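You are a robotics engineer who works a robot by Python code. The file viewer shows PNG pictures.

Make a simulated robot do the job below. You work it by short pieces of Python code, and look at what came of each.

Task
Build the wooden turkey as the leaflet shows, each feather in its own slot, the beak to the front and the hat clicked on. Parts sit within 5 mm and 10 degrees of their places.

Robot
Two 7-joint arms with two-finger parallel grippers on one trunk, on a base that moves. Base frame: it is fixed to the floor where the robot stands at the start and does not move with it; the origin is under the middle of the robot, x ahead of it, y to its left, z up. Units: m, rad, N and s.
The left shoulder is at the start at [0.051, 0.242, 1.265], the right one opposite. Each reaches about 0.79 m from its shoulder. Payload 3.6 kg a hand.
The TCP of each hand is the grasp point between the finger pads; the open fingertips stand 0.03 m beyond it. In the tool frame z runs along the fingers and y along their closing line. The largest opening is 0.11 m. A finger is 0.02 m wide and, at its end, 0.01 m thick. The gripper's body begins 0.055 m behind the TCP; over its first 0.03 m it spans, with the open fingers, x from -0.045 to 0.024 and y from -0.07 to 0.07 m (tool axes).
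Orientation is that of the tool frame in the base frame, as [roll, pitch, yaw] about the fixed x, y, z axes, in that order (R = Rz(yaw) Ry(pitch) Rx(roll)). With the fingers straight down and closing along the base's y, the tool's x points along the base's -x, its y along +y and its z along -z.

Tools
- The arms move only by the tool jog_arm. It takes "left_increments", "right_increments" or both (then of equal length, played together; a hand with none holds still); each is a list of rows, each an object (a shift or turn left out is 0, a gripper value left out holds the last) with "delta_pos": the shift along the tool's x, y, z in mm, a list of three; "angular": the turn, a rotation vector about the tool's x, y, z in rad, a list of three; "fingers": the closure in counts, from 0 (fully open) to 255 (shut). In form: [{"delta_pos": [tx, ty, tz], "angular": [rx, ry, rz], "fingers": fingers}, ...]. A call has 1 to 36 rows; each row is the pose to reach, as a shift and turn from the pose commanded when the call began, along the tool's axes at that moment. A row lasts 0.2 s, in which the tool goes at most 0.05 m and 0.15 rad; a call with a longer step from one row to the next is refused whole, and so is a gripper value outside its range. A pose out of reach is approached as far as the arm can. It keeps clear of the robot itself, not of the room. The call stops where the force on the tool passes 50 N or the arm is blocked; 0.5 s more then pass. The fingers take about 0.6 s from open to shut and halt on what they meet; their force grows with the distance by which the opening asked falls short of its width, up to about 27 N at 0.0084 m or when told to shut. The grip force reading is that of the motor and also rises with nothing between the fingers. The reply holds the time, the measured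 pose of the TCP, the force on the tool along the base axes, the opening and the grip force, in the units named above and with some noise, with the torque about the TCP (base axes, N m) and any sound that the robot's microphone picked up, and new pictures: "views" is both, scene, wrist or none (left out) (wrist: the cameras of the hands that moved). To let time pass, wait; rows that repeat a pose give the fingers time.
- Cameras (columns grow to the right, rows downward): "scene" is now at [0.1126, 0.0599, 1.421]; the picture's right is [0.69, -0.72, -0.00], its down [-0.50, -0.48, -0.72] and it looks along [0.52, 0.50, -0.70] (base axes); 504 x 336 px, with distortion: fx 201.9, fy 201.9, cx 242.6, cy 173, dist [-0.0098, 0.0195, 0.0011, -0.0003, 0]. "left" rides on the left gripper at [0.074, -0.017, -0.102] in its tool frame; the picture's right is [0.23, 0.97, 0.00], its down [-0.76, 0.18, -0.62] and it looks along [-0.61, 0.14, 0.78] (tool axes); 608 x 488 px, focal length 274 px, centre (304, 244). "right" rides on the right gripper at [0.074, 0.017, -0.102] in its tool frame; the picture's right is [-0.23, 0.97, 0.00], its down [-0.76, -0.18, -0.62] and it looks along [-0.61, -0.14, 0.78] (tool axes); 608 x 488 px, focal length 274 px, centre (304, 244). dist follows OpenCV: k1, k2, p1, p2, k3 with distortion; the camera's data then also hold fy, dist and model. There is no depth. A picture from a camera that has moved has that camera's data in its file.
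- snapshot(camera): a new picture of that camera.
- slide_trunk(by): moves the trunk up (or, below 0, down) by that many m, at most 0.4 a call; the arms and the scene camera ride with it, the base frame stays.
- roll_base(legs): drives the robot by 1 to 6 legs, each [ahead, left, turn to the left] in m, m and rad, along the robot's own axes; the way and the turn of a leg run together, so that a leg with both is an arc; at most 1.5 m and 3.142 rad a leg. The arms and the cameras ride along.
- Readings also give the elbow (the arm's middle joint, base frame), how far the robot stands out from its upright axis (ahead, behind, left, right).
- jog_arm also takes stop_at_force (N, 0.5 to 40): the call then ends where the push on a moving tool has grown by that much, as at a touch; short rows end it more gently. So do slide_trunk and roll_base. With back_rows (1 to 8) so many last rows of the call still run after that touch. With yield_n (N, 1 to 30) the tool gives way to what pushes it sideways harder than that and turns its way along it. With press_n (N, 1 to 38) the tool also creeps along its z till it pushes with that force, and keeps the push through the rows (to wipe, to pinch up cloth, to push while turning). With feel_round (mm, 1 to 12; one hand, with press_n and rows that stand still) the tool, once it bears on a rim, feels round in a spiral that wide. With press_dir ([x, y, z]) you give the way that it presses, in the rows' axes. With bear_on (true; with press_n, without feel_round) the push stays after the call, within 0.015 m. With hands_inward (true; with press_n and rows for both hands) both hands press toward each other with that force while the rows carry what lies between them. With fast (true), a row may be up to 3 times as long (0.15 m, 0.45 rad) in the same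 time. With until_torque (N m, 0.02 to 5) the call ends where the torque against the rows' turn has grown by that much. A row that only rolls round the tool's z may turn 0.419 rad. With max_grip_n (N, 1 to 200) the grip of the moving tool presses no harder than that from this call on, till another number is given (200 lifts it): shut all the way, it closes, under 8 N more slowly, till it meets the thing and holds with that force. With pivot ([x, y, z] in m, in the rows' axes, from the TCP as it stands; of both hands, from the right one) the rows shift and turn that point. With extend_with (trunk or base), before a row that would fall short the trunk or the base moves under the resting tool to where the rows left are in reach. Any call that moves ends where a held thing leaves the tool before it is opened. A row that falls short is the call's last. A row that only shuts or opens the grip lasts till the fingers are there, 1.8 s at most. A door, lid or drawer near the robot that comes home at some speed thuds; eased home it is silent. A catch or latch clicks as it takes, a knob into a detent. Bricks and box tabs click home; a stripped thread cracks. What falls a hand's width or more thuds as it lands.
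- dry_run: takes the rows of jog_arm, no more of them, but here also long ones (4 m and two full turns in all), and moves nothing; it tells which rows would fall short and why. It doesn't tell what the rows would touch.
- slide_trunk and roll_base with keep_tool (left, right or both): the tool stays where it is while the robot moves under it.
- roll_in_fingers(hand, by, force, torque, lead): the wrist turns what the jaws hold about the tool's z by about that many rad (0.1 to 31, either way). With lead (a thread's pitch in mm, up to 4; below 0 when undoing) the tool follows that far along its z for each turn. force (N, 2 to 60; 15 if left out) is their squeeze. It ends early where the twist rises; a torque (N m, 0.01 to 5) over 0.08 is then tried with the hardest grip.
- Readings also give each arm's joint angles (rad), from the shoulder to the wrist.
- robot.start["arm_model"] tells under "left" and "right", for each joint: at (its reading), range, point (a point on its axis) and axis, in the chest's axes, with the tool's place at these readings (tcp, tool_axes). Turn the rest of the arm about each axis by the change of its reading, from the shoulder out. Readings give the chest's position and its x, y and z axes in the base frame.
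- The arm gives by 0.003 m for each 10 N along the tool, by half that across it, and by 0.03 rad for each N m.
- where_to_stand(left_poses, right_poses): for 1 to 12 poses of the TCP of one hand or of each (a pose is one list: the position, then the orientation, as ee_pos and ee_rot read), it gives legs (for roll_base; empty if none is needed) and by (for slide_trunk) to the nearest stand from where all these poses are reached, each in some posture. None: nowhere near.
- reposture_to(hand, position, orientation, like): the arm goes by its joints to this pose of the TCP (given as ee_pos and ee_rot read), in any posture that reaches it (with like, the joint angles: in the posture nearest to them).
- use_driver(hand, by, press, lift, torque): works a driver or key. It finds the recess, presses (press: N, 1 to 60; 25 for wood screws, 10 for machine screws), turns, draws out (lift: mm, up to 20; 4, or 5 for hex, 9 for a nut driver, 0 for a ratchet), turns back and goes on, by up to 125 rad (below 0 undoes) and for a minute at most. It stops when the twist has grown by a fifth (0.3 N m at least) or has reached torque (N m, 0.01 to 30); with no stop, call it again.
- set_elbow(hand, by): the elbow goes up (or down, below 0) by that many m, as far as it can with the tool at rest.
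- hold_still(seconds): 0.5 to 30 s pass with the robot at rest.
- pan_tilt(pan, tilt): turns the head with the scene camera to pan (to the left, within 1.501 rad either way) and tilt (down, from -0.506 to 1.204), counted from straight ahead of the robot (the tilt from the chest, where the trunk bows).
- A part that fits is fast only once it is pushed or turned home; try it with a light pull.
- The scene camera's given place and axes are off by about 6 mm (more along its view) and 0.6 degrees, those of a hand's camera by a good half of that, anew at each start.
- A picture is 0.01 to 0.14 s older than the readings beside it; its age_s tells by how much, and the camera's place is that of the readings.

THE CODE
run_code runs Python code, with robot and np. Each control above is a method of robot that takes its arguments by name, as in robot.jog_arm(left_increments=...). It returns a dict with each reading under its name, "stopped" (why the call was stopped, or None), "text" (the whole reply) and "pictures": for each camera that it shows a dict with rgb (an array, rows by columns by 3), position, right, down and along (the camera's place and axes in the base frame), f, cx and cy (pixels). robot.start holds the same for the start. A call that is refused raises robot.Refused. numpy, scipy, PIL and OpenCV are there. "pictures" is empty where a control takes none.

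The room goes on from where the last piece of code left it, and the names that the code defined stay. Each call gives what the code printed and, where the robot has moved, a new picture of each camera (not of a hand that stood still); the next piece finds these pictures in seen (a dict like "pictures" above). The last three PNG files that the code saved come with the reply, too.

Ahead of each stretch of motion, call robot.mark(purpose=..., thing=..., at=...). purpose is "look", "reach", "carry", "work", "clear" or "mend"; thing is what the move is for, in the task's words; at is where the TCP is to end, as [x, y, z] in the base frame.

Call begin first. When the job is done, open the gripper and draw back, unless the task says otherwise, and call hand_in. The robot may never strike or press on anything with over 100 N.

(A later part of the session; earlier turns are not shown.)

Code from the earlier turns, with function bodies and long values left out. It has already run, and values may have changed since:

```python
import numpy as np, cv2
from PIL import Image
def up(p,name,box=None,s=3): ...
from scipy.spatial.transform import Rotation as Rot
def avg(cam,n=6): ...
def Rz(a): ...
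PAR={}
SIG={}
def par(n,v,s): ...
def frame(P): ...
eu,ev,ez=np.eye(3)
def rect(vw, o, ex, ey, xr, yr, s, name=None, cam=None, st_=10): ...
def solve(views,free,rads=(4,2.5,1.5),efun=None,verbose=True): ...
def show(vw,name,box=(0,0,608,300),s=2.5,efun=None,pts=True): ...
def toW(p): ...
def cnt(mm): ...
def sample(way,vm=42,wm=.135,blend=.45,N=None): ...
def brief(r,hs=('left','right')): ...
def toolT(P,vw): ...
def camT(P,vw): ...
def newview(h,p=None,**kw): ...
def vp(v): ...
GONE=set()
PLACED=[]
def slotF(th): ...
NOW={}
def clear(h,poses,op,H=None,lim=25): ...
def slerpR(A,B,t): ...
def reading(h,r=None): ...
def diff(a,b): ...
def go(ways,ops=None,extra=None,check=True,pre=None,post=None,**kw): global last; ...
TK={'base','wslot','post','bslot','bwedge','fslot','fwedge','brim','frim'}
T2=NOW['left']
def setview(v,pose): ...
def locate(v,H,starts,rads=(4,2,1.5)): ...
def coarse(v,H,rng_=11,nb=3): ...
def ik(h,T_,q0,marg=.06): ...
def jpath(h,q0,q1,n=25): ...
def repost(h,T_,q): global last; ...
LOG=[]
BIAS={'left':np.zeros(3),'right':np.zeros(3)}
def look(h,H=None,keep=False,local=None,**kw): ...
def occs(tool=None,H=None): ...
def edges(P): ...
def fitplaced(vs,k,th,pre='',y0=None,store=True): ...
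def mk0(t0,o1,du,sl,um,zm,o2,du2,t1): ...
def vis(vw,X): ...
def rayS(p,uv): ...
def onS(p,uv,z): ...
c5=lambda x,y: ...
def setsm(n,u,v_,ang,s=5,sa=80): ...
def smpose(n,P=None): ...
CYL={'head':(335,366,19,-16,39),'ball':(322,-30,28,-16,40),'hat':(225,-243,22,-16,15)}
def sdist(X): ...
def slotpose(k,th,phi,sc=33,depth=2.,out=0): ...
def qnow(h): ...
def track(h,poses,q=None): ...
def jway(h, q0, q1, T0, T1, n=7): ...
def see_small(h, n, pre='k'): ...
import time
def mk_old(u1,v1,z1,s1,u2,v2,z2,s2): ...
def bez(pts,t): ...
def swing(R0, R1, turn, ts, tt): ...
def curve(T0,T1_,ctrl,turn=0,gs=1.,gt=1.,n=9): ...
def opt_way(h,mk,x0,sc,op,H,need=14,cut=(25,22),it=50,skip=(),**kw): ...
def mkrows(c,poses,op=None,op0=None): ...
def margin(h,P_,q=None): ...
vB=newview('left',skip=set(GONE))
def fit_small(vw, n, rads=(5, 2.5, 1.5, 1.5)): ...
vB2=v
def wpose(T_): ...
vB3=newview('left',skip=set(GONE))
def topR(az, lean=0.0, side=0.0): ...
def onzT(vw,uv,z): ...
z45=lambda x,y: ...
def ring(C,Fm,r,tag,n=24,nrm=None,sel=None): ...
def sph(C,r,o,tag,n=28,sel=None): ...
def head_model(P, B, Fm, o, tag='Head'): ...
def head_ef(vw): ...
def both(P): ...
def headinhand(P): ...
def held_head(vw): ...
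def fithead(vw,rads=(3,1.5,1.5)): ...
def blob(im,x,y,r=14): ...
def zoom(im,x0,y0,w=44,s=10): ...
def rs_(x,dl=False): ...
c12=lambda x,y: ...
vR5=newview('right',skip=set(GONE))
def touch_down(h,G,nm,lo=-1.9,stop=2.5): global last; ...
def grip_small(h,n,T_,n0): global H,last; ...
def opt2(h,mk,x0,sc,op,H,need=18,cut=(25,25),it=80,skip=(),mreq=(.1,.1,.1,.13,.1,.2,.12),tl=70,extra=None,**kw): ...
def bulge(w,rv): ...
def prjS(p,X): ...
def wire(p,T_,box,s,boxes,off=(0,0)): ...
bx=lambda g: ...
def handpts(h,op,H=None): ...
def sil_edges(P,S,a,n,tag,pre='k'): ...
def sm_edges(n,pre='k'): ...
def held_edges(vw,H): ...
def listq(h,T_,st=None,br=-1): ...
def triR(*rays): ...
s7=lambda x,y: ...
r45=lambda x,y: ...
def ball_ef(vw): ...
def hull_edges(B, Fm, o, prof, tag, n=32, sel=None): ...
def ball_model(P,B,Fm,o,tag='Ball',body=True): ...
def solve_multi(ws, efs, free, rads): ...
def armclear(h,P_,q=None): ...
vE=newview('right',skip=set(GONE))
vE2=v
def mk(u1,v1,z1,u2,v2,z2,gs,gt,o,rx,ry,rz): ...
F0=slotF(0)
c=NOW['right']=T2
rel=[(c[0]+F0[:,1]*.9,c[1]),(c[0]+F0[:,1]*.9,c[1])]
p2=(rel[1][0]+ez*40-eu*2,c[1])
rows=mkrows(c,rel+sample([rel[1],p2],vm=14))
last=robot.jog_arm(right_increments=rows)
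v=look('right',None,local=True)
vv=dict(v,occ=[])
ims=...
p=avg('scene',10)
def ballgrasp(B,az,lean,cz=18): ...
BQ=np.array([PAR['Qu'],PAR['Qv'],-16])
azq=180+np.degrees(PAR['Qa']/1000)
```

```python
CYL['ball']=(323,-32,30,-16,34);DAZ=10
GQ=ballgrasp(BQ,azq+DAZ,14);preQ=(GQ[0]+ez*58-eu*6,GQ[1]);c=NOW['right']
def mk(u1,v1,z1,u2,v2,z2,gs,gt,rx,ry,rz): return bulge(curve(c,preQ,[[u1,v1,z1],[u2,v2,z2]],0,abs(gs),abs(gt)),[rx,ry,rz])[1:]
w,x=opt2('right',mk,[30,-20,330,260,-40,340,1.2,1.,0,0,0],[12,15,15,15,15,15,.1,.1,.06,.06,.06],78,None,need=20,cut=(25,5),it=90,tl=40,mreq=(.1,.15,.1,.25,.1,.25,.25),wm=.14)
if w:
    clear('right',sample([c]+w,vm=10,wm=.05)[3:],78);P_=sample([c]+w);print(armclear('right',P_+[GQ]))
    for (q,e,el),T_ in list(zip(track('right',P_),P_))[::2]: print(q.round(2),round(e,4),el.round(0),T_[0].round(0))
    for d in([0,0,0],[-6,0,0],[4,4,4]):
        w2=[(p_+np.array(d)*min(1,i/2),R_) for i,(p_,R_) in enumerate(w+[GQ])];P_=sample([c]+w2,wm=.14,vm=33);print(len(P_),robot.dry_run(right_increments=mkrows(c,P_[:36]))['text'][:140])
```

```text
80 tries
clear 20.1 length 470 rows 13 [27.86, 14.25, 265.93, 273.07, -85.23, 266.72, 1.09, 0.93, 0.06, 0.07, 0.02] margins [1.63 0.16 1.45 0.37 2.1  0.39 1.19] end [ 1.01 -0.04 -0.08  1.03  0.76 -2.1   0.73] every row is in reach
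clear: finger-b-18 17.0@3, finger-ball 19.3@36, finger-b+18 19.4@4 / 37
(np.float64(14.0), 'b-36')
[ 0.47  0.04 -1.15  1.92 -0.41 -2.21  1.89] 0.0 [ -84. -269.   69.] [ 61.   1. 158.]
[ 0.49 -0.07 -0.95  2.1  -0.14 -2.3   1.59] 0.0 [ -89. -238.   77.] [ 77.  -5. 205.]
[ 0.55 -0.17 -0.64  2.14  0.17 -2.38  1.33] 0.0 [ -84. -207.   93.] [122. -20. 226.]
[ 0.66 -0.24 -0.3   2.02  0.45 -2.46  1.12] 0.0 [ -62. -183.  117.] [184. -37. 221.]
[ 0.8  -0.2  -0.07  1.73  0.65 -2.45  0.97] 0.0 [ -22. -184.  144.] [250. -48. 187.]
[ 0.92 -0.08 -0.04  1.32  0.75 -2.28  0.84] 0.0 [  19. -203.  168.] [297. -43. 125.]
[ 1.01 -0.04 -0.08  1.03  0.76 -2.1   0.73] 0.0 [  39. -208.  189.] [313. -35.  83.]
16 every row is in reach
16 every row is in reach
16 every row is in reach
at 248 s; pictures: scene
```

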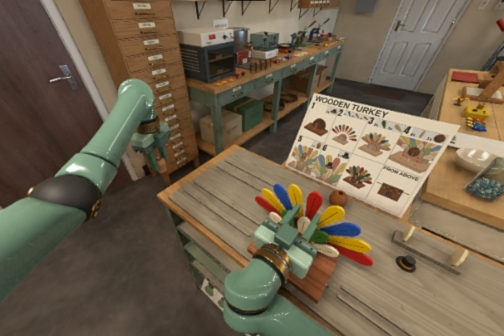

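```python
top=(np.array([85,-5,232.]),slerpR(c[1],preQ[1],.3));w1=[(c[0]+np.array([-8,0,50]),slerpR(c[1],preQ[1],.12)),top]
P1=sample([c]+w1,vm=30);qt=track('right',P1)[-1][0];print(qt.round(2),robot.dry_run(right_increments=mkrows(c,P1))['text']);clear('right',sample([c]+w1,vm=8)[2:],36)
for like in([1.3,.35,-1.3,1.05,1.6,-1.7,1.0],[1.15,.25,-.8,1.05,1.3,-1.9,.95]):
    Q,e,el=ik('right',preQ,like);qq=Q[0];ps,els=jpath('right',qt,qq,21);print(qq.round(2),el.round(0))
    for (p_,R_),e_ in list(zip(ps,els))[::4]: print('  ',p_.round(0),R_[:,2].round(2),e_.round(0))
    clear('right',ps,78,lim=45);print(armclear('right',[preQ,GQ],qq))
```

```text
[ 0.53 -0.13 -0.84  2.16  0.   -2.35  1.43] every row is in reach
clear:  / 12
[ 1.34  0.4  -1.24  1.03  1.6  -1.65  1.  ] [[ 108. -296.  272.]]
   [ 85.  -5. 232.] [ 0.92  0.12 -0.38] [ -88. -217.   86.]
   [104.  64. 178.] [ 0.83  0.27 -0.49] [ -35. -225.  109.]
   [139.  83. 116.] [ 0.7   0.26 -0.67] [  12. -237.  141.]
   [190.  61.  70.] [ 0.54  0.16 -0.83] [  53. -252.  180.]
   [250.  17.  58.] [ 0.36  0.08 -0.93] [  85. -272.  225.]
   [313. -35.  83.] [ 0.21  0.13 -0.97] [ 108. -296.  272.]
clear: finger-b+54 -2.5@7, body-b+0 -2.5@8, body-b+18 -2.5@11, body-b+36 -2.4@10, cam-b+0 -2.4@13, cam-b-18 -2.3@16, finger-b+18 -2.0@6, cam-f+0 -1.6@13, body-b+54 -1.6@12, wrist-b+0 -1.5@12, wrist-b+36 -1.4@12, finger-b+36 -0.4@11, cam-b-36 0.6@15, wrist-b+18 0.6@13, finger-b+72 1.0@9, finger-ball 1.5@17, cam-f-30 7.7@13, finger-b+0 11.0@7, body-f+30 11.1@11, cam-b+18 17.3@14, cam-arcb 20.7@14, body-f+60 20.8@12, finger-f+60 22.0@10, body-arcb 24.0@13, wrist-b-18 24.9@14, cam-f+30 25.3@12, wrist-f+30 27.0@11, wrist-f+0 28.9@11, finger-mat 31.2@15, finger-leaflet 31.4@20, finger-f+30 31.9@10, body-b-18 32.0@10, body-b+72 32.6@12, body-leaflet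 32.8@20, cam-arcf 33.1@13, finger-arcb 33.5@13, cam-post 35.9@11, finger-base 36.5@11, cam-b-54 37.6@15, finger-b-18 40.0@1, wrist-b+54 40.8@12, body-f+0 42.0@10 / 21
(np.float64(47.0), 'leaflet')
[ 1.15  0.28 -0.77  1.03  1.33 -1.9   0.97] [[  86. -275.  225.]]
   [ 85.  -5. 232.] [ 0.92  0.12 -0.38] [ -88. -217.   86.]
   [125.  38. 182.] [ 0.85  0.17 -0.51] [ -45. -224.  103.]
   [173.  49. 131.] [ 0.74  0.14 -0.66] [  -6. -233.  127.]
   [223.  33.  93.] [ 0.58  0.08 -0.81] [  30. -245.  155.]
   [271.   2.  76.] [ 0.39  0.06 -0.92] [  61. -258.  188.]
   [313. -35.  83.] [ 0.21  0.13 -0.97] [  86. -275.  225.]
clear: cam-b-18 -2.5@13, wrist-b+18 -2.4@11, finger-b+36 -2.4@5, body-b+18 -2.3@11, cam-b+0 -2.2@13, body-b+0 -2.2@7, wrist-b+0 -2.2@10, body-b+36 -2.0@10, cam-f+0 0.5@11, cam-b-36 4.6@15, finger-b+0 6.1@6, finger-b+18 7.2@9, finger-ball 15.3@18, finger-b+54 16.3@7, cam-b+18 19.8@12, cam-f-30 23.8@12, body-b-18 23.8@7, wrist-b+36 26.1@11, body-b+54 26.7@10, body-f+30 26.8@9, wrist-b-18 27.2@11, finger-leaflet 31.4@20, cam-f+30 31.7@11, body-leaflet 32.8@20, cam-arcb 33.6@13, finger-b-18 35.3@1, finger-f+30 41.8@9, wrist-f+0 43.6@10, body-arcb 44.3@12 / 21
(np.float64(47.0), 'leaflet')
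at 248 s; pictures: scene
```

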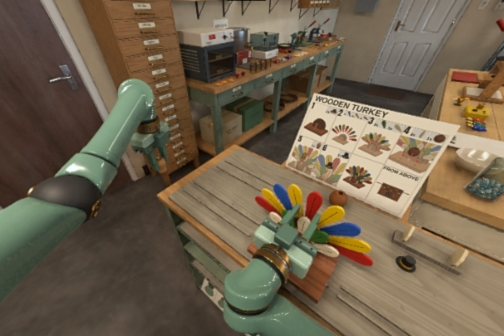

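```python
preQ=(GQ[0]+ez*85-eu*8,GQ[1])
w=mk(25,5,285,270,-75,285,1.1,.95,.03,.04,0);P_=sample([c]+w,vm=33);clear('right',sample([c]+w,vm=10,wm=.05)[4:],78,lim=35);print(armclear('right',P_))
assert armclear('right',P_)[0]>25
robot.mark(purpose='reach',thing='brown ball (body)',at=toW(GQ[0]))
go({'right':w},{'right':(78,5)},vm=33)
print('elbow',((np.array(last['right_elbow'])*1000-frame(PAR)[0])@frame(PAR)[1]).round(0),armclear('right',[preQ,(GQ[0]+ez*40,GQ[1]),GQ]))
vQ=newview('right',skip=set(GONE));vQ['tags']=None;vQ['occ']=[];show(vQ,'a.png',(150,0,500,300),3.5,efun=ball_ef(vQ))
```

```text
clear: finger-b-18 23.4@1, finger-b+18 25.2@2, finger-leaflet 33.4@36, finger-b+0 34.7@6, body-leaflet 34.8@36 / 37
(np.float64(35.0), 'b-36')
t 251.0 stopped: None
  right F [0.3, -0.2, 1.0] open 0.0777 grip 0.1 q [1.028, -0.077, -0.003, 1.089, 0.77, -2.239, 0.764]
  reading-target [-0.1  -1.34  2.26  4.65  0.96  1.91]
elbow [  35. -196.  195.] (np.float64(13.0), 'b-36')
at 251 s; pictures: scene, right, a.png
```

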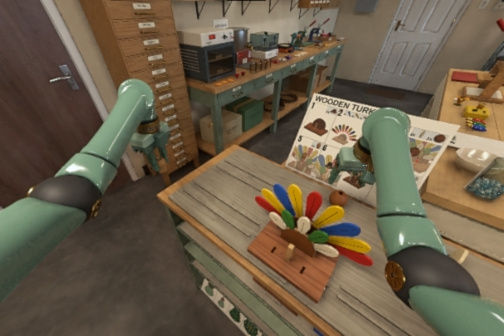

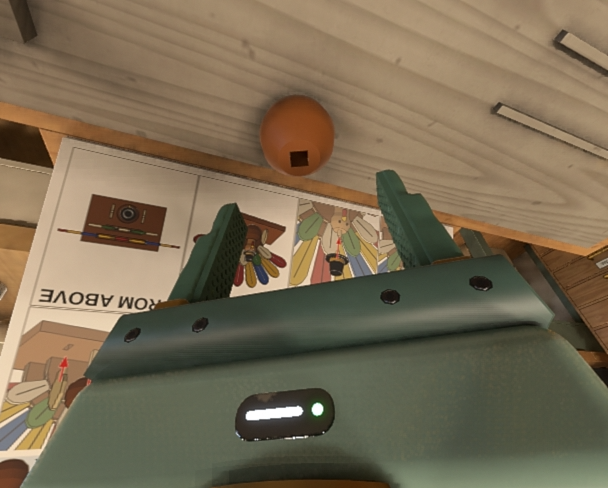

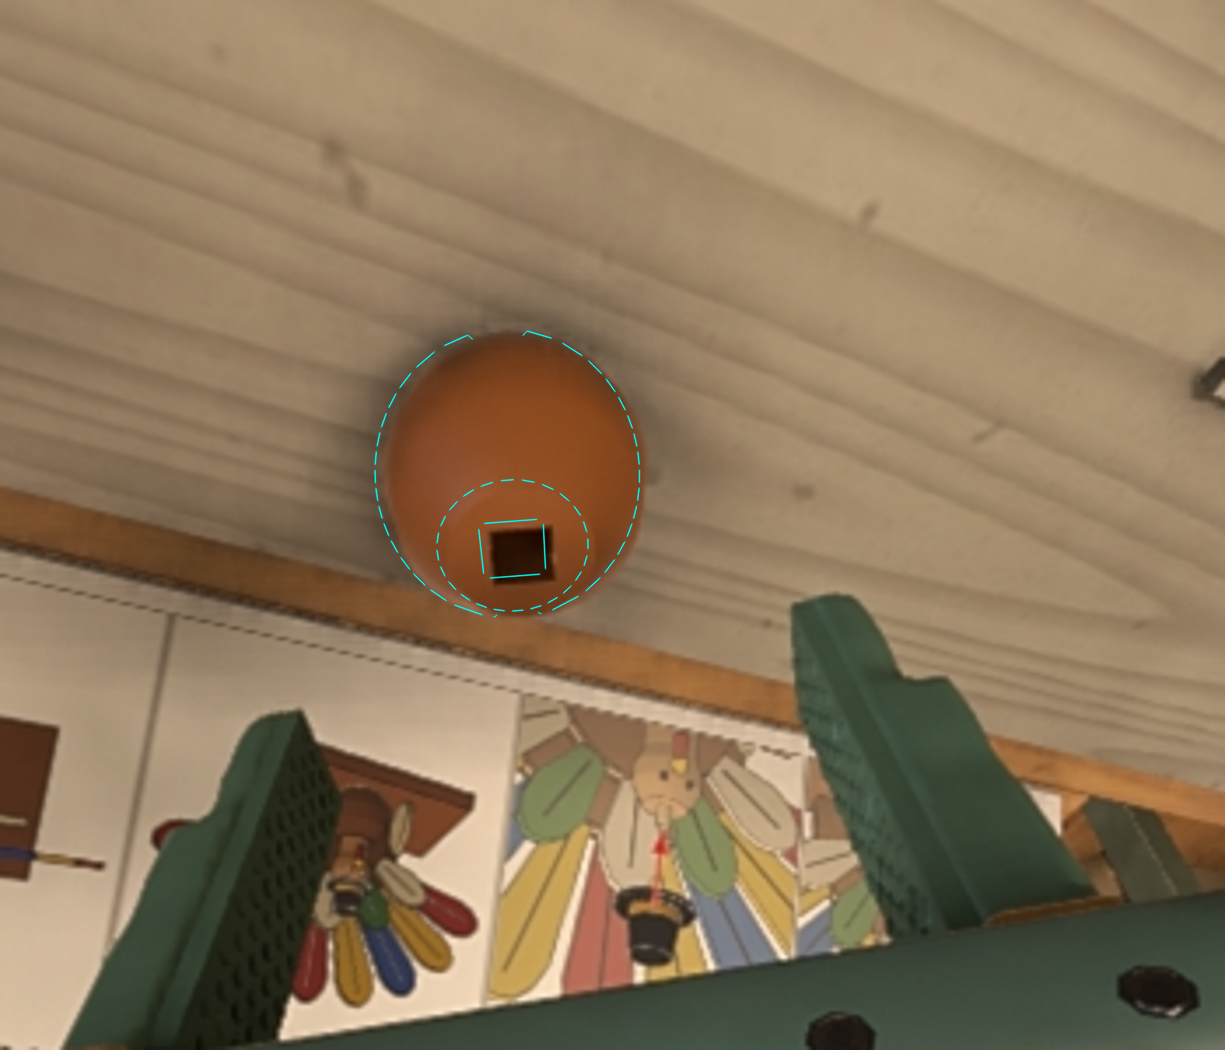

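```python
SIG['Qu']=(PAR['Qu'],5);SIG['Qv']=(PAR['Qv'],5);SIG['Qa']=(PAR['Qa'],30)
sd=solve([vQ],['Qu','Qv','Qa'],rads=(4,2,1.5),efun=ball_ef(vQ));print({k:(round(PAR[k],2),round(float(s_),2)) for k,s_ in sd.items()});NOW['right']=toolT(PAR,vQ)
BQ=np.array([PAR['Qu'],PAR['Qv'],-16]);azq=180+np.degrees(PAR['Qa']/1000);GQ=ballgrasp(BQ,azq+DAZ,14);CYL['ball']=(BQ[0],BQ[1],30,-16,33)
for dz,like in((70,[1.15,.3,-.8,1.05,1.35,-1.9,1.]),(70,[1.25,.35,-1.1,1.05,1.5,-1.75,1.])):
    T_=(GQ[0]+ez*dz-eu*6,GQ[1]);Q,e,el=ik('right',T_,like);qq=Q[0];ps,els=jpath('right',qnow('right'),qq,13);print(qq.round(2),el.round(0),[p_.round(0).tolist() for p_,R_ in ps[::3]])
    clear('right',ps,78,lim=45);print(armclear('right',[T_,(GQ[0]+ez*35,GQ[1]),GQ],qq))
```

```text
n, med|r|: [(93, 0.3)]
{'Qu': (323.9, 0.06), 'Qv': (-30.29, 0.05), 'Qa': (383.14, 19.35)}
[ 1.18  0.29 -0.79  1.03  1.36 -1.91  0.99] [[  90. -274.  233.]] [[310.0, -36.0, 113.0], [316.0, -22.0, 126.0], [317.0, -15.0, 127.0], [316.0, -18.0, 115.0], [314.0, -33.0, 95.0]]
clear: finger-leaflet 24.3@6, body-leaflet 30.6@6, finger-ball 31.4@12 / 13
(np.float64(46.0), 'leaflet')
[ 1.29  0.37 -1.07  1.03  1.53 -1.77  1.01] [[ 103. -289.  260.]] [[310.0, -36.0, 113.0], [317.0, -10.0, 139.0], [316.0, 2.0, 142.0], [314.0, -4.0, 125.0], [314.0, -33.0, 95.0]]
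clear: finger-leaflet 22.7@4, body-leaflet 31.3@3, finger-ball 31.4@12 / 13
(np.float64(46.0), 'leaflet')
at 251 s; pictures: none, as the robot has not moved
```

```python
T_=(GQ[0]+ez*70-eu*8,GQ[1]);qq=ik('right',T_,[1.18,.29,-.79,1.03,1.36,-1.91,.99])[0][0]
repost('right',T_,qq);print('elbow',((np.array(last['right_elbow'])*1000-frame(PAR)[0])@frame(PAR)[1]).round(0))
def see_ball(h,rads=(4,2,1.5)):
    v=newview(h,skip=set(GONE));v['tags']=None;v['occ']=[]
    for i,k in enumerate(vp(v)): SIG[k]=(0,2. if i<3 else 1.5)
    sd=solve([v],vp(v),rads=rads,efun=ball_ef(v));T_=toolT(PAR,v);print('ball centre in tool',((np.array([PAR['Qu'],PAR['Qv'],7.5])-T_[0])@T_[1]).round(2),'offset',np.round([PAR[k] for k in vp(v)],2));NOW[h]=T_;return v
vQ1=see_ball('right')
clear('right',sample([NOW['right'],(GQ[0]+ez*35-eu*3,GQ[1]),GQ],vm=8),78)
go({'right':[(GQ[0]+ez*35-eu*3,GQ[1]),GQ]},vm=20)
vQ2=see_ball('right');show(vQ2,'a.png',(190,100,430,300),5,efun=ball_ef(vQ2))
```

```text
t 252.6 stopped: None
  right F [0.4, 0.4, 0.3] open 0.0777 grip 0.1 q [1.171, 0.29, -0.782, 1.044, 1.365, -1.929, 1.002]
  reading-target [-0.57 -0.22 -0.74 -1.73  1.69 -1.96]
elbow [  90. -275.  230.]
n, med|r|: [(106, 0.34)]
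ball centre in tool [11.71 -4.82 86.2 ] offset [ 0.38 -0.24  0.12  1.68 -1.43 -0.04]
clear: finger-ball 7.1@4, finger-mat 9.4@10, finger-leaflet 24.5@10 / 11
t 254.0 stopped: None
  right F [-0.6, 0.0, 0.7] open 0.0777 grip 0.1 q [1.112, 0.25, -0.806, 0.881, 1.223, -1.684, 0.826]
  reading-target [-1.16 -2.97  1.86 -0.75  2.3  -1.68]
n, med|r|: [(111, 0.44)]
ball centre in tool [-0.65  0.41 18.77] offset [-1.56  1.01  0.15  3.42 -2.42 -0.08]
at 254 s; pictures: scene, right, a.png
```

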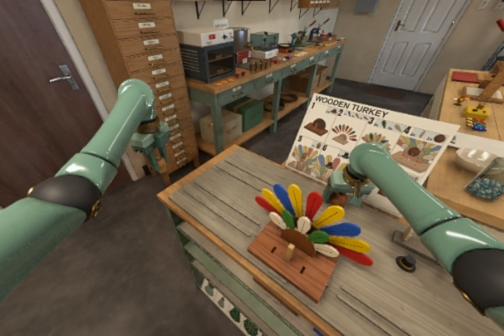

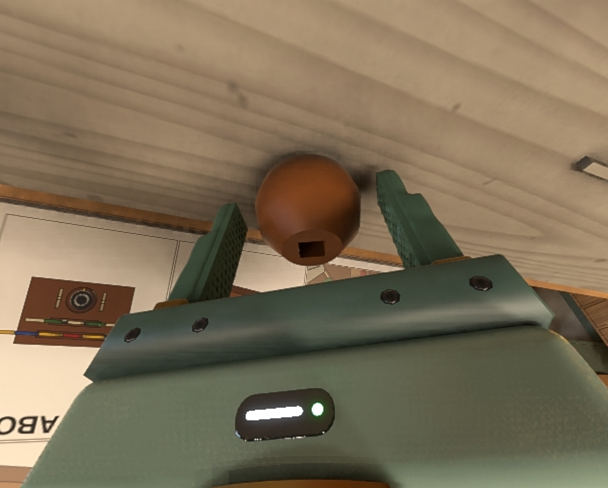

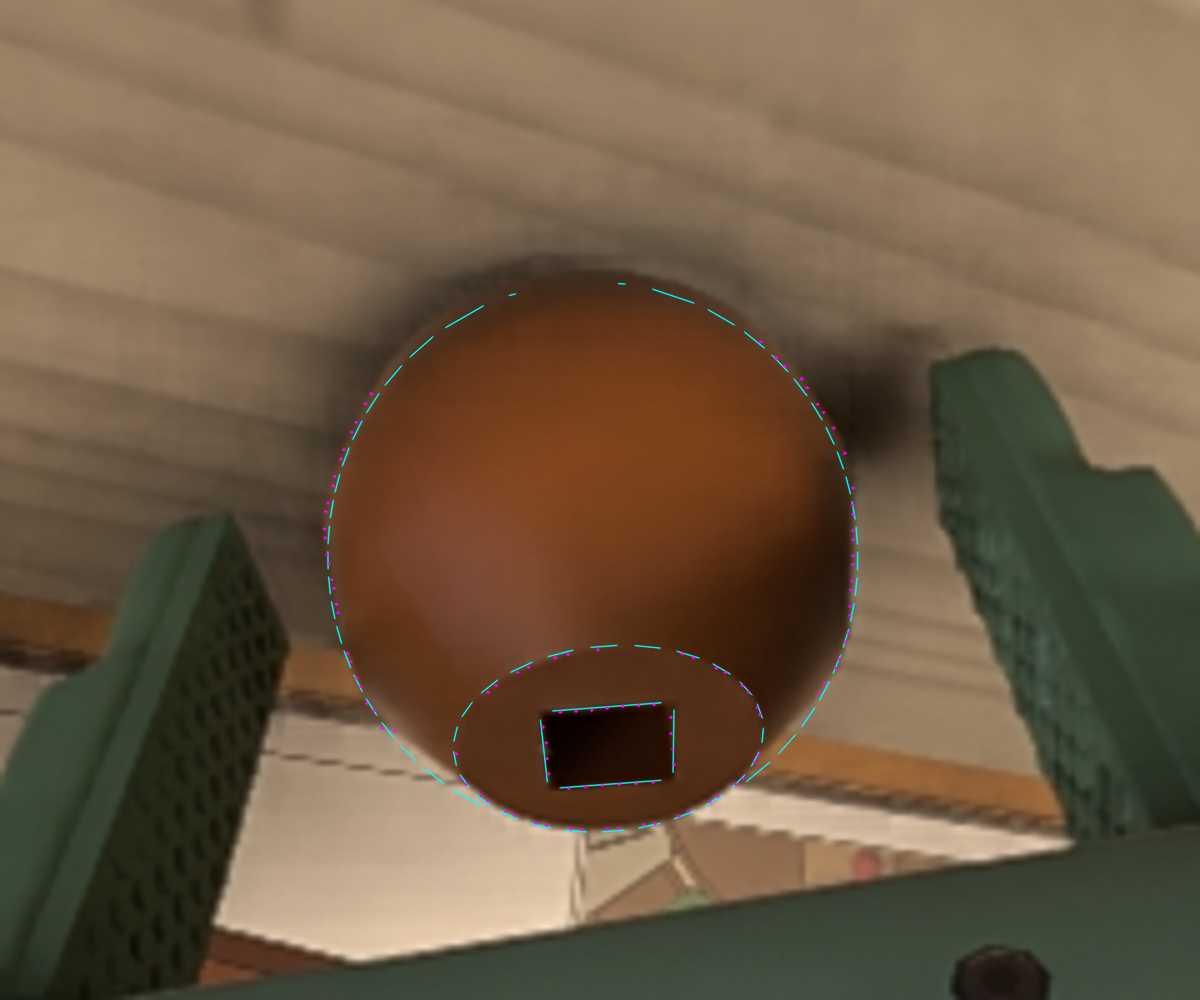

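```python
Gq=NOW['right']
last=robot.jog_arm(right_increments=[{'fingers':255}]);brief(last,['right'])
vQ3=newview('right',skip=set(GONE));setview(vQ3,Gq);vQ3['tags']=None;vQ3['occ']=[]
def hull_sil(B,Fm,o,rings,tag,n=44):
    # outline of the convex hull of rings [(h,r)] as seen from o
    t=np.linspace(0,2*np.pi,180,endpoint=False);X=np.vstack([np.stack([r*np.cos(t),r*np.sin(t),h+0*t],1) for h,r in rings])@Fm.T+B
    C=B+Fm[:,2]*np.mean([h for h,r in rings]);d=(C-o)/np.linalg.norm(C-o);e1=np.cross(d,Fm[:,2]);e1/=np.linalg.norm(e1);e2=np.cross(d,e1);L=np.linalg.norm(C-o)
    Y=(X-o);q=np.stack([Y@e1,Y@e2],1)/(Y@d)[:,None];hv=q[ConvexHull(q).vertices];an=np.arctan2(hv[:,1],hv[:,0]);i0=np.argsort(an);hv=hv[i0];an=an[i0]
    def at(a):
        j=np.searchsorted(an,(a+np.pi)%(2*np.pi)-np.pi)%len(an);p0,p1=hv[j-1],hv[j];u_=np.array([np.cos(a),np.sin(a)]);s=(p0[0]*p1[1]-p0[1]*p1[0])/(u_[0]*(p1-p0)[1]-u_[1]*(p1-p0)[0]);return o+(d+(e1*u_[0]+e2*u_[1])*s)*L
    return [(at(a-.04),at(a+.04),'edge',-d,None,tag) for a in np.arange(n)*2*np.pi/n]
from scipy.spatial import ConvexHull
for k,x,s_ in(('Qr0',17,4),('Qh1',9,4),('Qr1',25,3),('Qh2',23,4),('Qr2',29,2),('Qh3',37,4),('Qr3',25,3),('Qt',48,2),('Qr',15,1),('Qh',12.6,.5)): par(k,x,s_)
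def ball_model(P,B,Fm,o,tag='Ball',body=True):
    x,y,z=Fm.T;T_=B+z*P['Qt'];E=ring(T_,Fm,P['Qr'],tag);h_=P['Qh']/2
    for a,b in((x,y),(y,-x),(-x,-y),(-y,x)): E.append((T_+a*h_-b*(h_-1.2),T_+a*h_+b*(h_-1.2),'edge',z,None,tag))
    if body: E+=hull_sil(B,Fm,o,[(0,P['Qr0']),(P['Qh1'],P['Qr1']),(P['Qh2'],P['Qr2']),(P['Qh3'],P['Qr3']),(P['Qt'],P['Qr'])],tag)
    return E
ws=[vB,vB2,vB3,vQ,vQ1,vQ2];fr_=[]
for w_ in ws:
    for i,k in enumerate(vp(w_)[:3]): SIG[k]=(PAR[k] if w_ in ws[:0] else SIG[k][0],(2. if i<2 else .5 if w_ is vB or w_ is vB2 else 1.));fr_.append(k)
for k in vp(vB)[:3]+vp(vB2)[:3]: SIG[k]=(PAR[k],.5)
for w_ in ws[:3]: PAR[vp(w_)[0]]+=0.;PAR[vp(w_)[1]]+=2.;SIG[vp(w_)[1]]=(PAR[vp(w_)[1]],SIG[vp(w_)[1]][1])
shp=['Qr0','Qh1','Qr1','Qh2','Qr2','Qh3','Qr3','Qt','Qr','Qh']
t0=time.time();w2,ef=solve_multi(ws,[ball_ef(w_) for w_ in ws],['Qu','Qv','Qa']+shp+fr_,(3,2,1.5));print(time.time()-t0,[np.round([PAR[k] for k in vp(w_)[:3]],1).tolist() for w_ in ws])
show(w2[5],'a.png',(240,140,380,280),7,efun=ef);show(w2[1],'b.png',(410,180,570,310),6,efun=ef)
```

```text
t 255.1 stopped: None
  right F [0.2, 0.0, 0.0] open 0.0556 grip 27.0 q [1.112, 0.25, -0.806, 0.88, 1.223, -1.686, 0.826]
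n, med|r|: [(127, 0.13), (144, 0.13), (128, 0.16), (118, 0.17), (127, 0.14), (136, 0.2)]
{'Qu': (323.86, 0.34), 'Qv': (-29.58, 0.59), 'Qa': (388.2, 6.96), 'Qr0': (17.0, 4.0), 'Qh1': (6.55, 0.84), 'Qr1': (25.86, 0.15), 'Qh2': (18.71, 0.77), 'Qr2': (28.77, 0.13), 'Qh3': (34.23, 0.7), 'Qr3': (26.0, 0.13), 'Qt': (47.76, 0.64), 'Qr': (14.95, 0.07), 'Qh': (12.54, 0.07)}
4.269640684127808 [[0.0, 2.1, -0.2], [0.0, 2.5, -1.0], [-0.6, 2.4, -0.5], [-0.7, 0.2, 0.8], [-0.4, -0.0, 0.9], [-1.8, 1.6, 0.3]]
at 255 s; pictures: scene, right, a.png, b.png
```

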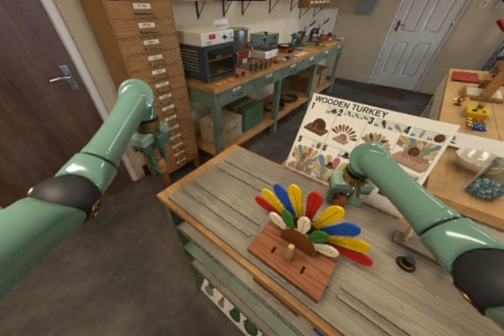

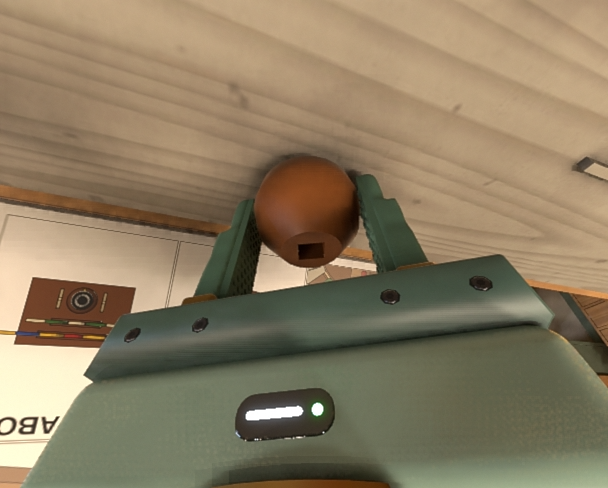

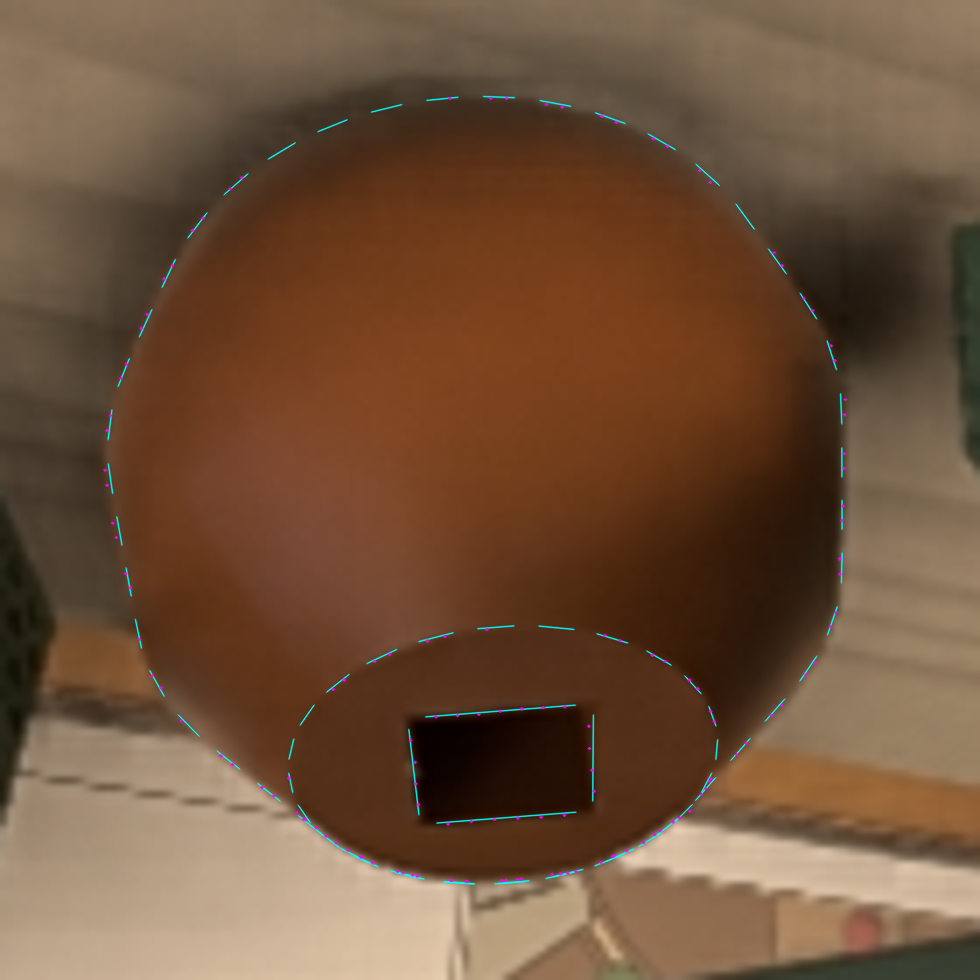

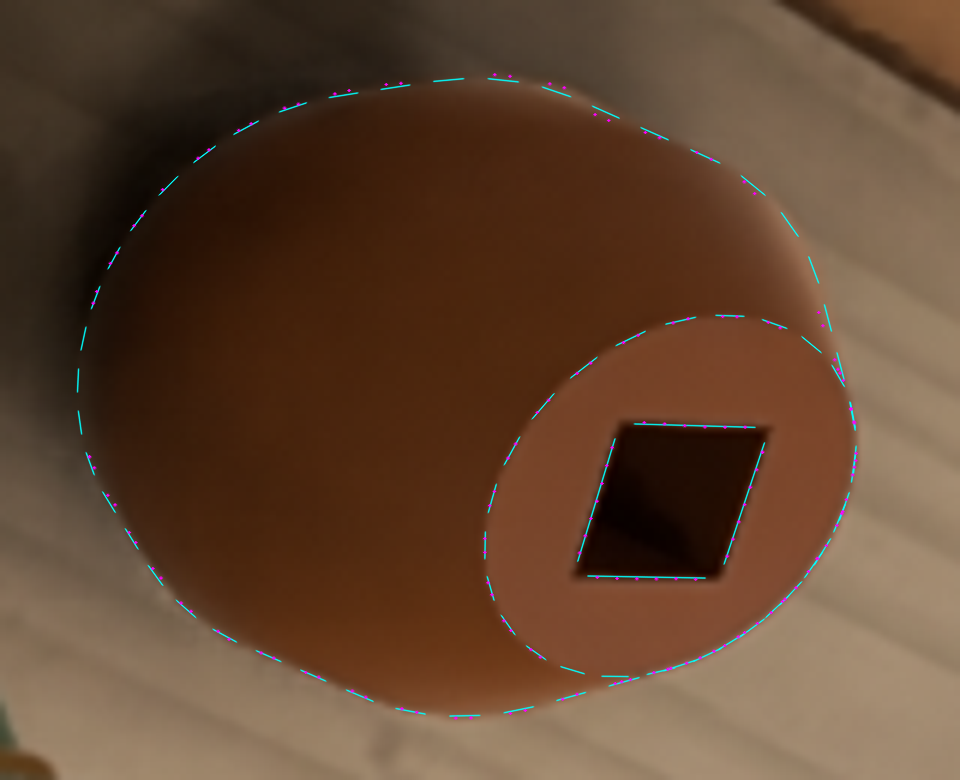

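```python
def mkobj(tool,B,Fm,hc,model,pfx,sig=(1.5,1.5,1.,4,4,15),pts=None):
    o=dict(B=tool[1].T@(B-tool[0]),F=tool[1].T@Fm,hc=hc,model=model,K=[pfx+str(j) for j in range(6)])
    for k,s_ in zip(o['K'],sig): par(k,0,s_)
    o['pts']=pts@o['F'].T+o['B'];return o
def objpose(ob,P=None):
    P=P or PAR;d=np.array([P[k] for k in ob['K']]);F2=ob['F']@cv2.Rodrigues(d[3:]/1000)[0];return ob['B']+ob['F'][:,2]*ob['hc']+ob['F']@d[:3]-F2[:,2]*ob['hc'],F2
def objT(tool,ob): B,Fm=objpose(ob);return tool[0]+tool[1]@B,tool[1]@Fm
def obj_ef(vw,ob):
    def ef(P):
        tp,tr=toolT(P,vw);B,Fm=objpose(ob,P);return ob['model'](P,tp+tr@B,tr@Fm,camT(P,vw)[0],'Held')
    return ef
def fitobj(vw,ob,rads=(3,1.5,1.5)):
    v2=dict(vw,tags=None,skip=(),occ=[]);sd=solve([v2],ob['K'],rads=rads,efun=obj_ef(vw,ob));print('in hand',np.round([PAR[k] for k in ob['K']],2),'+-',np.round([sd[k] for k in ob['K']],2));return v2
def tool_for(ob,B,Fm): b,f=objpose(ob);Rm=Fm@f.T;return B-Rm@b,Rm
def revpts(rings,n=16): t=np.linspace(0,2*np.pi,n,endpoint=False);return np.vstack([np.stack([r*np.cos(t),r*np.sin(t),h+0*t],1) for h,r in rings])
Gq=NOW['right']=toolT(PAR,vQ2);setview(vQ3,Gq);CYL.pop('ball')
QB=mkobj(Gq,np.array([PAR['Qu'],PAR['Qv'],-16]),Rz(np.degrees(PAR['Qa']/1000)),19,ball_model,'qb',sig=(1.5,1.5,1.,8,8,15),pts=revpts([(0,6),(0,19),(6.5,26),(19,29),(34,26),(48,15)]))
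v2=fitobj(vQ3,QB);show(v2,'a.png',(240,140,380,280),7,efun=obj_ef(vQ3,QB));print(objpose(QB)[0].round(2))
PB=np.array([PAR['pu'],0,0]);T1=tool_for(QB,PB+ez*80,np.eye(3));c=NOW['right'];up1=(c[0]+ez*50-eu*8,c[1])
clear('right',[T1,tool_for(QB,PB,np.eye(3))],56,None);listq('right',T1)
def mk(u1,v1,z1,u2,v2,z2,gs,gt,o,rx,ry,rz):
    e_=(T1[0]+ez*o-eu*4,T1[1]);return bulge(curve(up1,e_,[[u1,v1,z1],[u2,v2,z2]],0,abs(gs),abs(gt)),[rx,ry,rz])+[T1]
w,x=opt2('right',mk,[280,-50,330,20,-20,340,1.,1.,35,0,0,0],[15,15,15,12,15,15,.1,.1,5,.06,.06,.06],56,QB,need=20,cut=(50,15),it=90,tl=35,mreq=(.1,.15,.1,.2,.1,.2,.2),wm=.14)
if w:
    clear('right',sample([c]+w,vm=10,wm=.05)[3:],56,QB);print(armclear('right',sample([c]+w)))
    for d in([0,0,0],[-6,0,0],[4,4,4]):
        w2=[(p_+np.array(d)*min(1,i/2),R_) for i,(p_,R_) in enumerate(w)];P_=sample([c]+w2,wm=.14,vm=33);P_+=[(T1[0]+d-ez*o,T1[1]) for o in(20,50,80)];print(len(P_),robot.dry_run(right_increments=mkrows(c,P_[:36]))['text'][:140])
```

```text
n, med|r|: [(108, 0.14)]
in hand [ 0.53 -0.64  0.67 -6.62  2.31 -6.25] +- [ 0.1   0.04  0.08  2.13  2.09 11.44]
[ 4.69 -0.36 41.12]
clear: finger-base 9.2@1, body-f+0 20.4@1, finger-post 20.8@1 / 2
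    [2.37, -0.12, -2.49, 1.96, 2.02, -0.71, 2.16] 0.08 [2.0, -181.0, 539.0]
    [2.14, 0.11, -2.24, 1.96, 1.89, -1.11, 2.35] 0.32 [65.0, -223.0, 486.0]
    [1.87, 0.27, -1.96, 1.96, 1.84, -1.52, 2.46] 0.54 [101.0, -255.0, 411.0]
    [1.45, 0.34, -1.53, 1.96, 1.86, -2.09, 2.61] 0.4 [105.0, -275.0, 296.0]
    [1.2, 0.29, -1.26, 1.96, 1.93, -2.5, 2.74] 0.26 [83.0, -273.0, 228.0]
50 tries
clear 20.3 length 525 rows 14 [254.1, -43.32, 290.64, 4.47, -46.71, 278.89, 1.45, 1.16, 24.81, 0.05, -0.01, 0.08] margins [1.48 0.67 1.21 0.44 0.66 0.38 0.27] end [ 1.29  0.32 -1.35  1.98  1.91 -2.35  2.7 ] every row is in reach
clear: held-post 14.3@48, held-f+0 19.0@48, held-b+0 20.2@31, held-b-18 22.3@31 / 49
(np.float64(50.0), 'leaflet')
20 every row is in reach
20 every row is in reach
20 every row is in reach
at 255 s; pictures: scene, a.png
```

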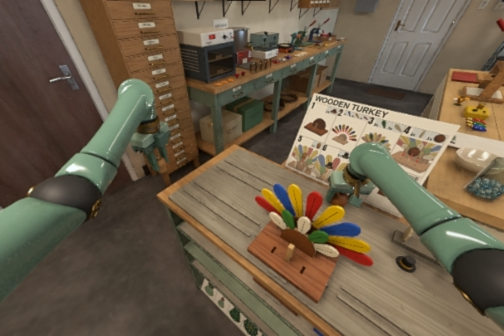

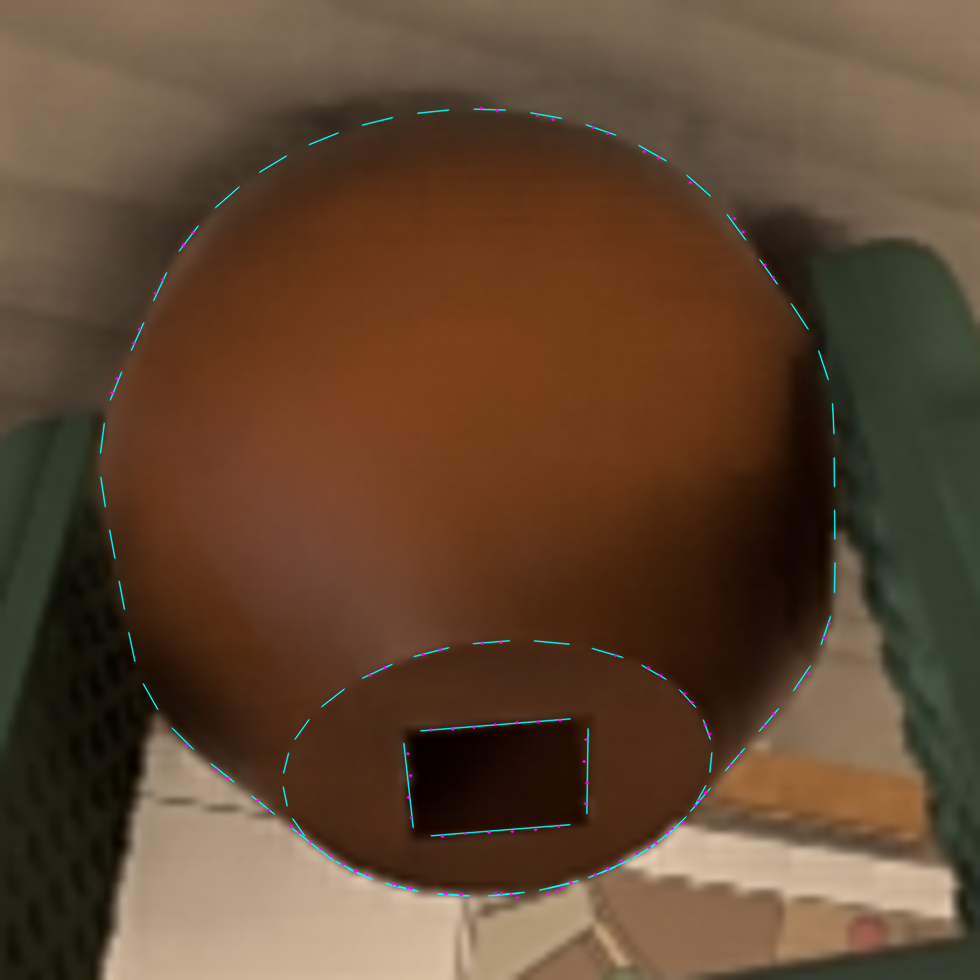

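```python
_oc0=occs;EXTRA=[]
def occs(tool=None,H=None):
    if H is not None and 'model' in H:
        B,Fm=objT(tool,H);return _oc0(None,None)+[('Held',B,Fm,lo,hi) for lo,hi in H['boxes']]+EXTRA
    return _oc0(tool,H)+EXTRA
def look2(h,ob,fit=True):
    v=newview(h,skip=set(GONE));setview(v,reading(h));v['tags']=TK
    for i,k in enumerate(vp(v)): PAR[k]=PAR[k]*.3+(BIAS[h][i] if i<3 else 0);SIG[k]=(PAR[k],SIG[k][1]*(1.6 if i<3 else 3))
    v['prior']=np.array([PAR[k] for k in vp(v)[:3]])-BIAS[h]
    if ob is not None and fit: v['Mh']=fitobj(v,ob)['M']
    locate(v,ob,coarse(v,ob),rads=(2.5,1.5,1.5));LOG.append(v);print('  vs readings',(np.array([PAR[k] for k in vp(v)[:3]])-v['prior']).round(2));return v
def ostatus(h,ob,B0,F0=np.eye(3)):
    B,Fm=objT(NOW[h],ob);print('foot off (u,v,z)',(B-B0).round(2),'turn mrad',(Rot.from_matrix(Fm@F0.T).as_rotvec()*1000).round(1));return B-B0
QB['boxes']=[([-26,-26,-1],[26,26,42]),([-30.5,-16,3],[30.5,16,36]),([-16,-30.5,3],[16,30.5,36]),([-17,-17,40],[17,17,49.5])]
w=mk(254,-43,297,4.5,-45,285,1.4,1.15,26,.05,0,.08)
robot.mark(purpose='carry',thing='brown ball (body)',at=toW(tool_for(QB,PB,np.eye(3))[0]))
go({'right':w},vm=31)
v=look2('right',QB);d=ostatus('right',QB,PB);show(v,'a.png',(60,0,560,300),3,efun=lambda P:edges(P))
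```

```text
t 259.1 stopped: None
  right F [0.4, -0.5, -0.8] open 0.0556 grip 26.8 q [1.332, 0.33, -1.398, 1.981, 1.902, -2.288, 2.683]
  reading-target [-0.98 -2.23 -0.47 -0.97  7.3  -1.23]
n, med|r|: [(112, 0.1)]
in hand [  0.61  -0.77   0.71 -11.02   0.2  -11.94] +- [ 0.09  0.05  0.08  2.04  1.97 11.25]
score 197 view offset [-2.2  -0.15  1.11  1.62 -2.55  2.52] +- [0.14 0.09 0.08]
  vs readings [-2.14  0.54  0.72]
foot off (u,v,z) [-1.92  0.31 79.37] turn mrad [-5.2 -0.  -1.7]
at 259 s; pictures: scene, right, a.png
```

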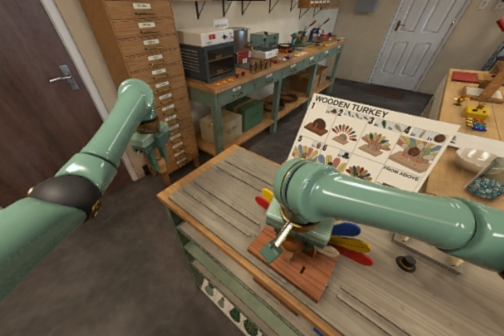

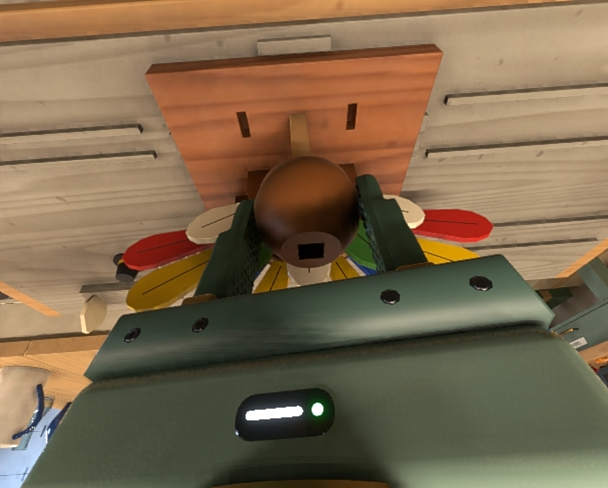

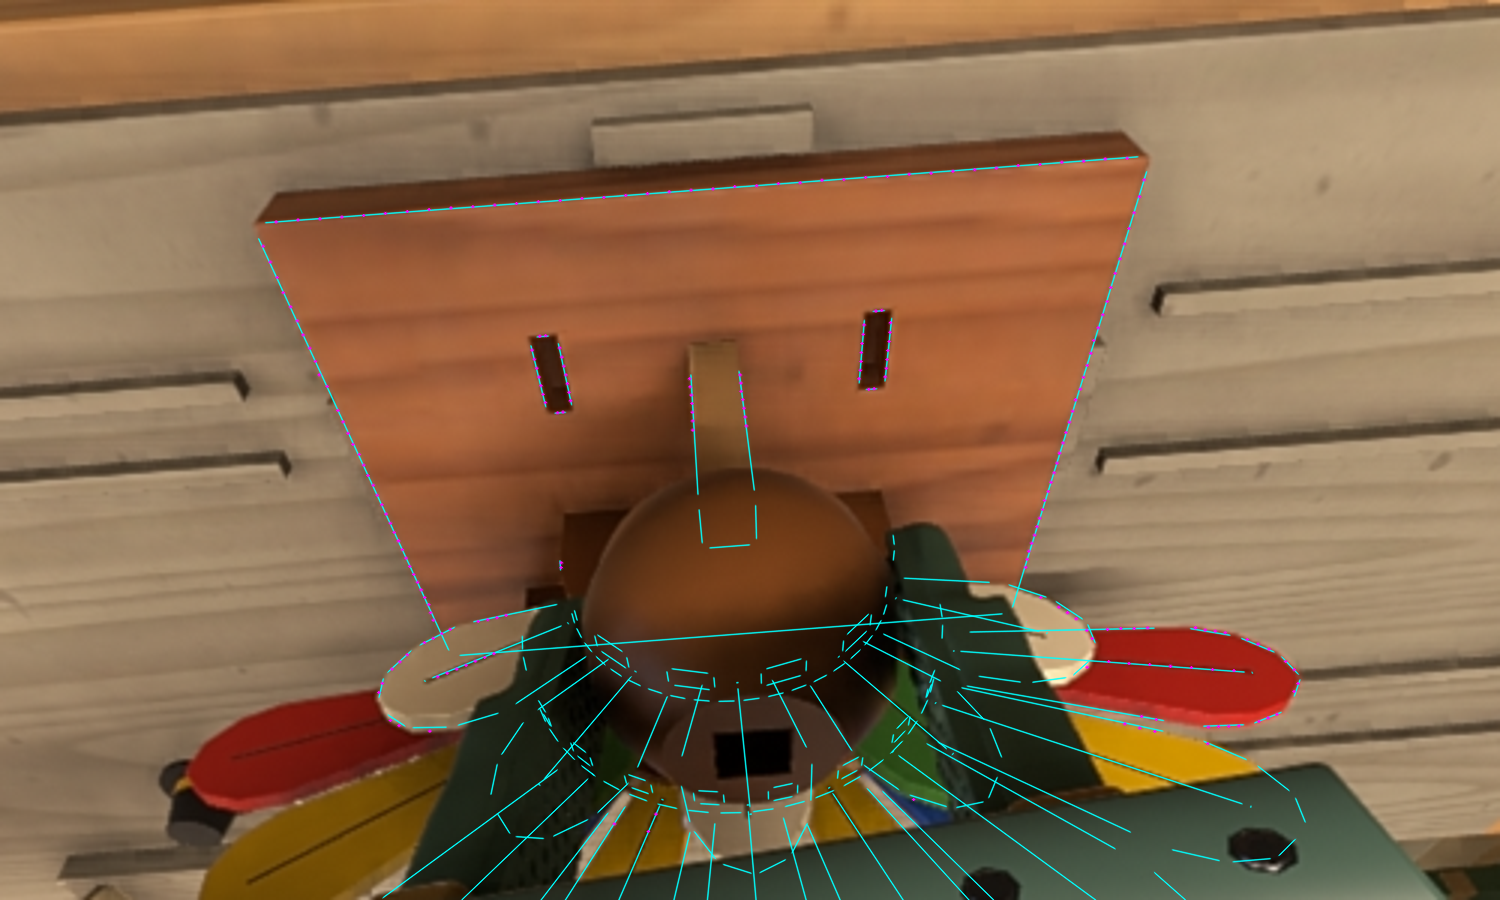

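```python
BIAS['right']=np.array([-1.7,.3,.5])
T1=tool_for(QB,PB+ez*68.8,np.eye(3));go({'right':[T1]},vm=8)
v=look2('right',QB);print(diff(NOW['right'],T1));d=ostatus('right',QB,PB)
```

```text
t 260.1 stopped: None
  right F [0.0, -0.2, -0.7] open 0.0556 grip 27.3 q [1.3, 0.337, -1.398, 1.976, 1.85, -2.274, 2.656]
  reading-target [ 1.69 -2.18  1.26 -0.34 -1.02 -4.95]
n, med|r|: [(120, 0.16)]
in hand [  0.61  -0.79   0.8  -11.78  -2.42 -13.77] +- [ 0.09  0.05  0.08  2.05  1.96 11.18]
score 186 view offset [-1.3  -0.21  1.52  1.83 -2.22  4.28] +- [0.13 0.08 0.07]
  vs readings [-1.37  0.29  0.79]
[ 0.86 -0.22  0.35  0.14 -6.54  0.08]
foot off (u,v,z) [ 1.18 -0.24 69.27] turn mrad [-0.6 -9.2 -1.8]
at 260 s; pictures: scene, right
```

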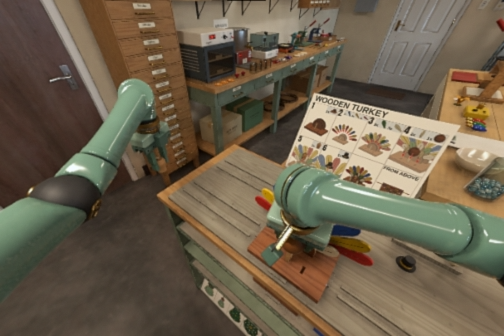

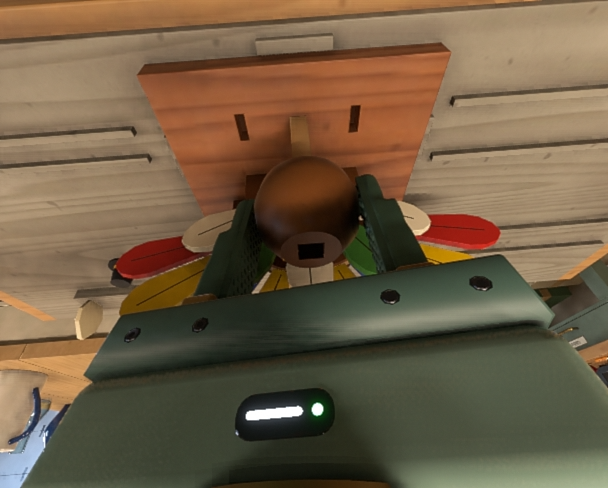

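```python
def lower(h,ob,B0,zs,gain=.75,stop=4,F0=np.eye(3),**kw):
    global last,T2
    c=NOW[h];B,Fm=objT(c,ob);rv=Rot.from_matrix(F0@Fm.T).as_rotvec();Fn=Rot.from_rotvec(rv*gain).as_matrix()@Fm;Bn=B+(B0-B)*gain
    ps=[tool_for(ob,np.array([Bn[0],Bn[1],B0[2]+z]),Fn) for z in zs];rows=mkrows(c,ps);t=robot.dry_run(**{h+'_increments':rows})['text'];assert 'every row' in t,t
    last=robot.jog_arm(**{h+'_increments':rows},stop_at_force=stop,**kw);brief(last,[h]);print('  F (u,v,z)',(np.array(last[h+'_contact_force'])@frame(PAR)[1]).round(1),'torque',last[h+'_torque'],last.get('sound',''))
    T2=NOW[h]=reading(h) if last['stopped'] else ps[-1]
lower('right',QB,PB,[68.3,67.2,66.2,65.2,64.2,63.2,62,60,57,53,50])
v=look2('right',QB);d=ostatus('right',QB,PB)
```

```text
t 262.8 stopped: None
  right F [0.9, 0.7, 0.2] open 0.0556 grip 26.9 q [1.236, 0.335, -1.384, 1.96, 1.789, -2.264, 2.621]
  F (u,v,z) [1.1 0.3 0.2] torque [0.02, -0.01, -0.01] 
n, med|r|: [(114, 0.19)]
in hand [  0.69  -0.81   0.81 -12.29  -4.92  -9.32] +- [ 0.09  0.05  0.09  2.28  2.23 11.9 ]
score 166 view offset [-1.86 -0.3   0.64  0.2  -1.37  4.88] +- [0.1  0.08 0.06]
  vs readings [-1.66  0.23  0.48]
foot off (u,v,z) [-0.02  0.13 51.61] turn mrad [-1.5  2.2  2.2]
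at 263 s; pictures: scene, right
```

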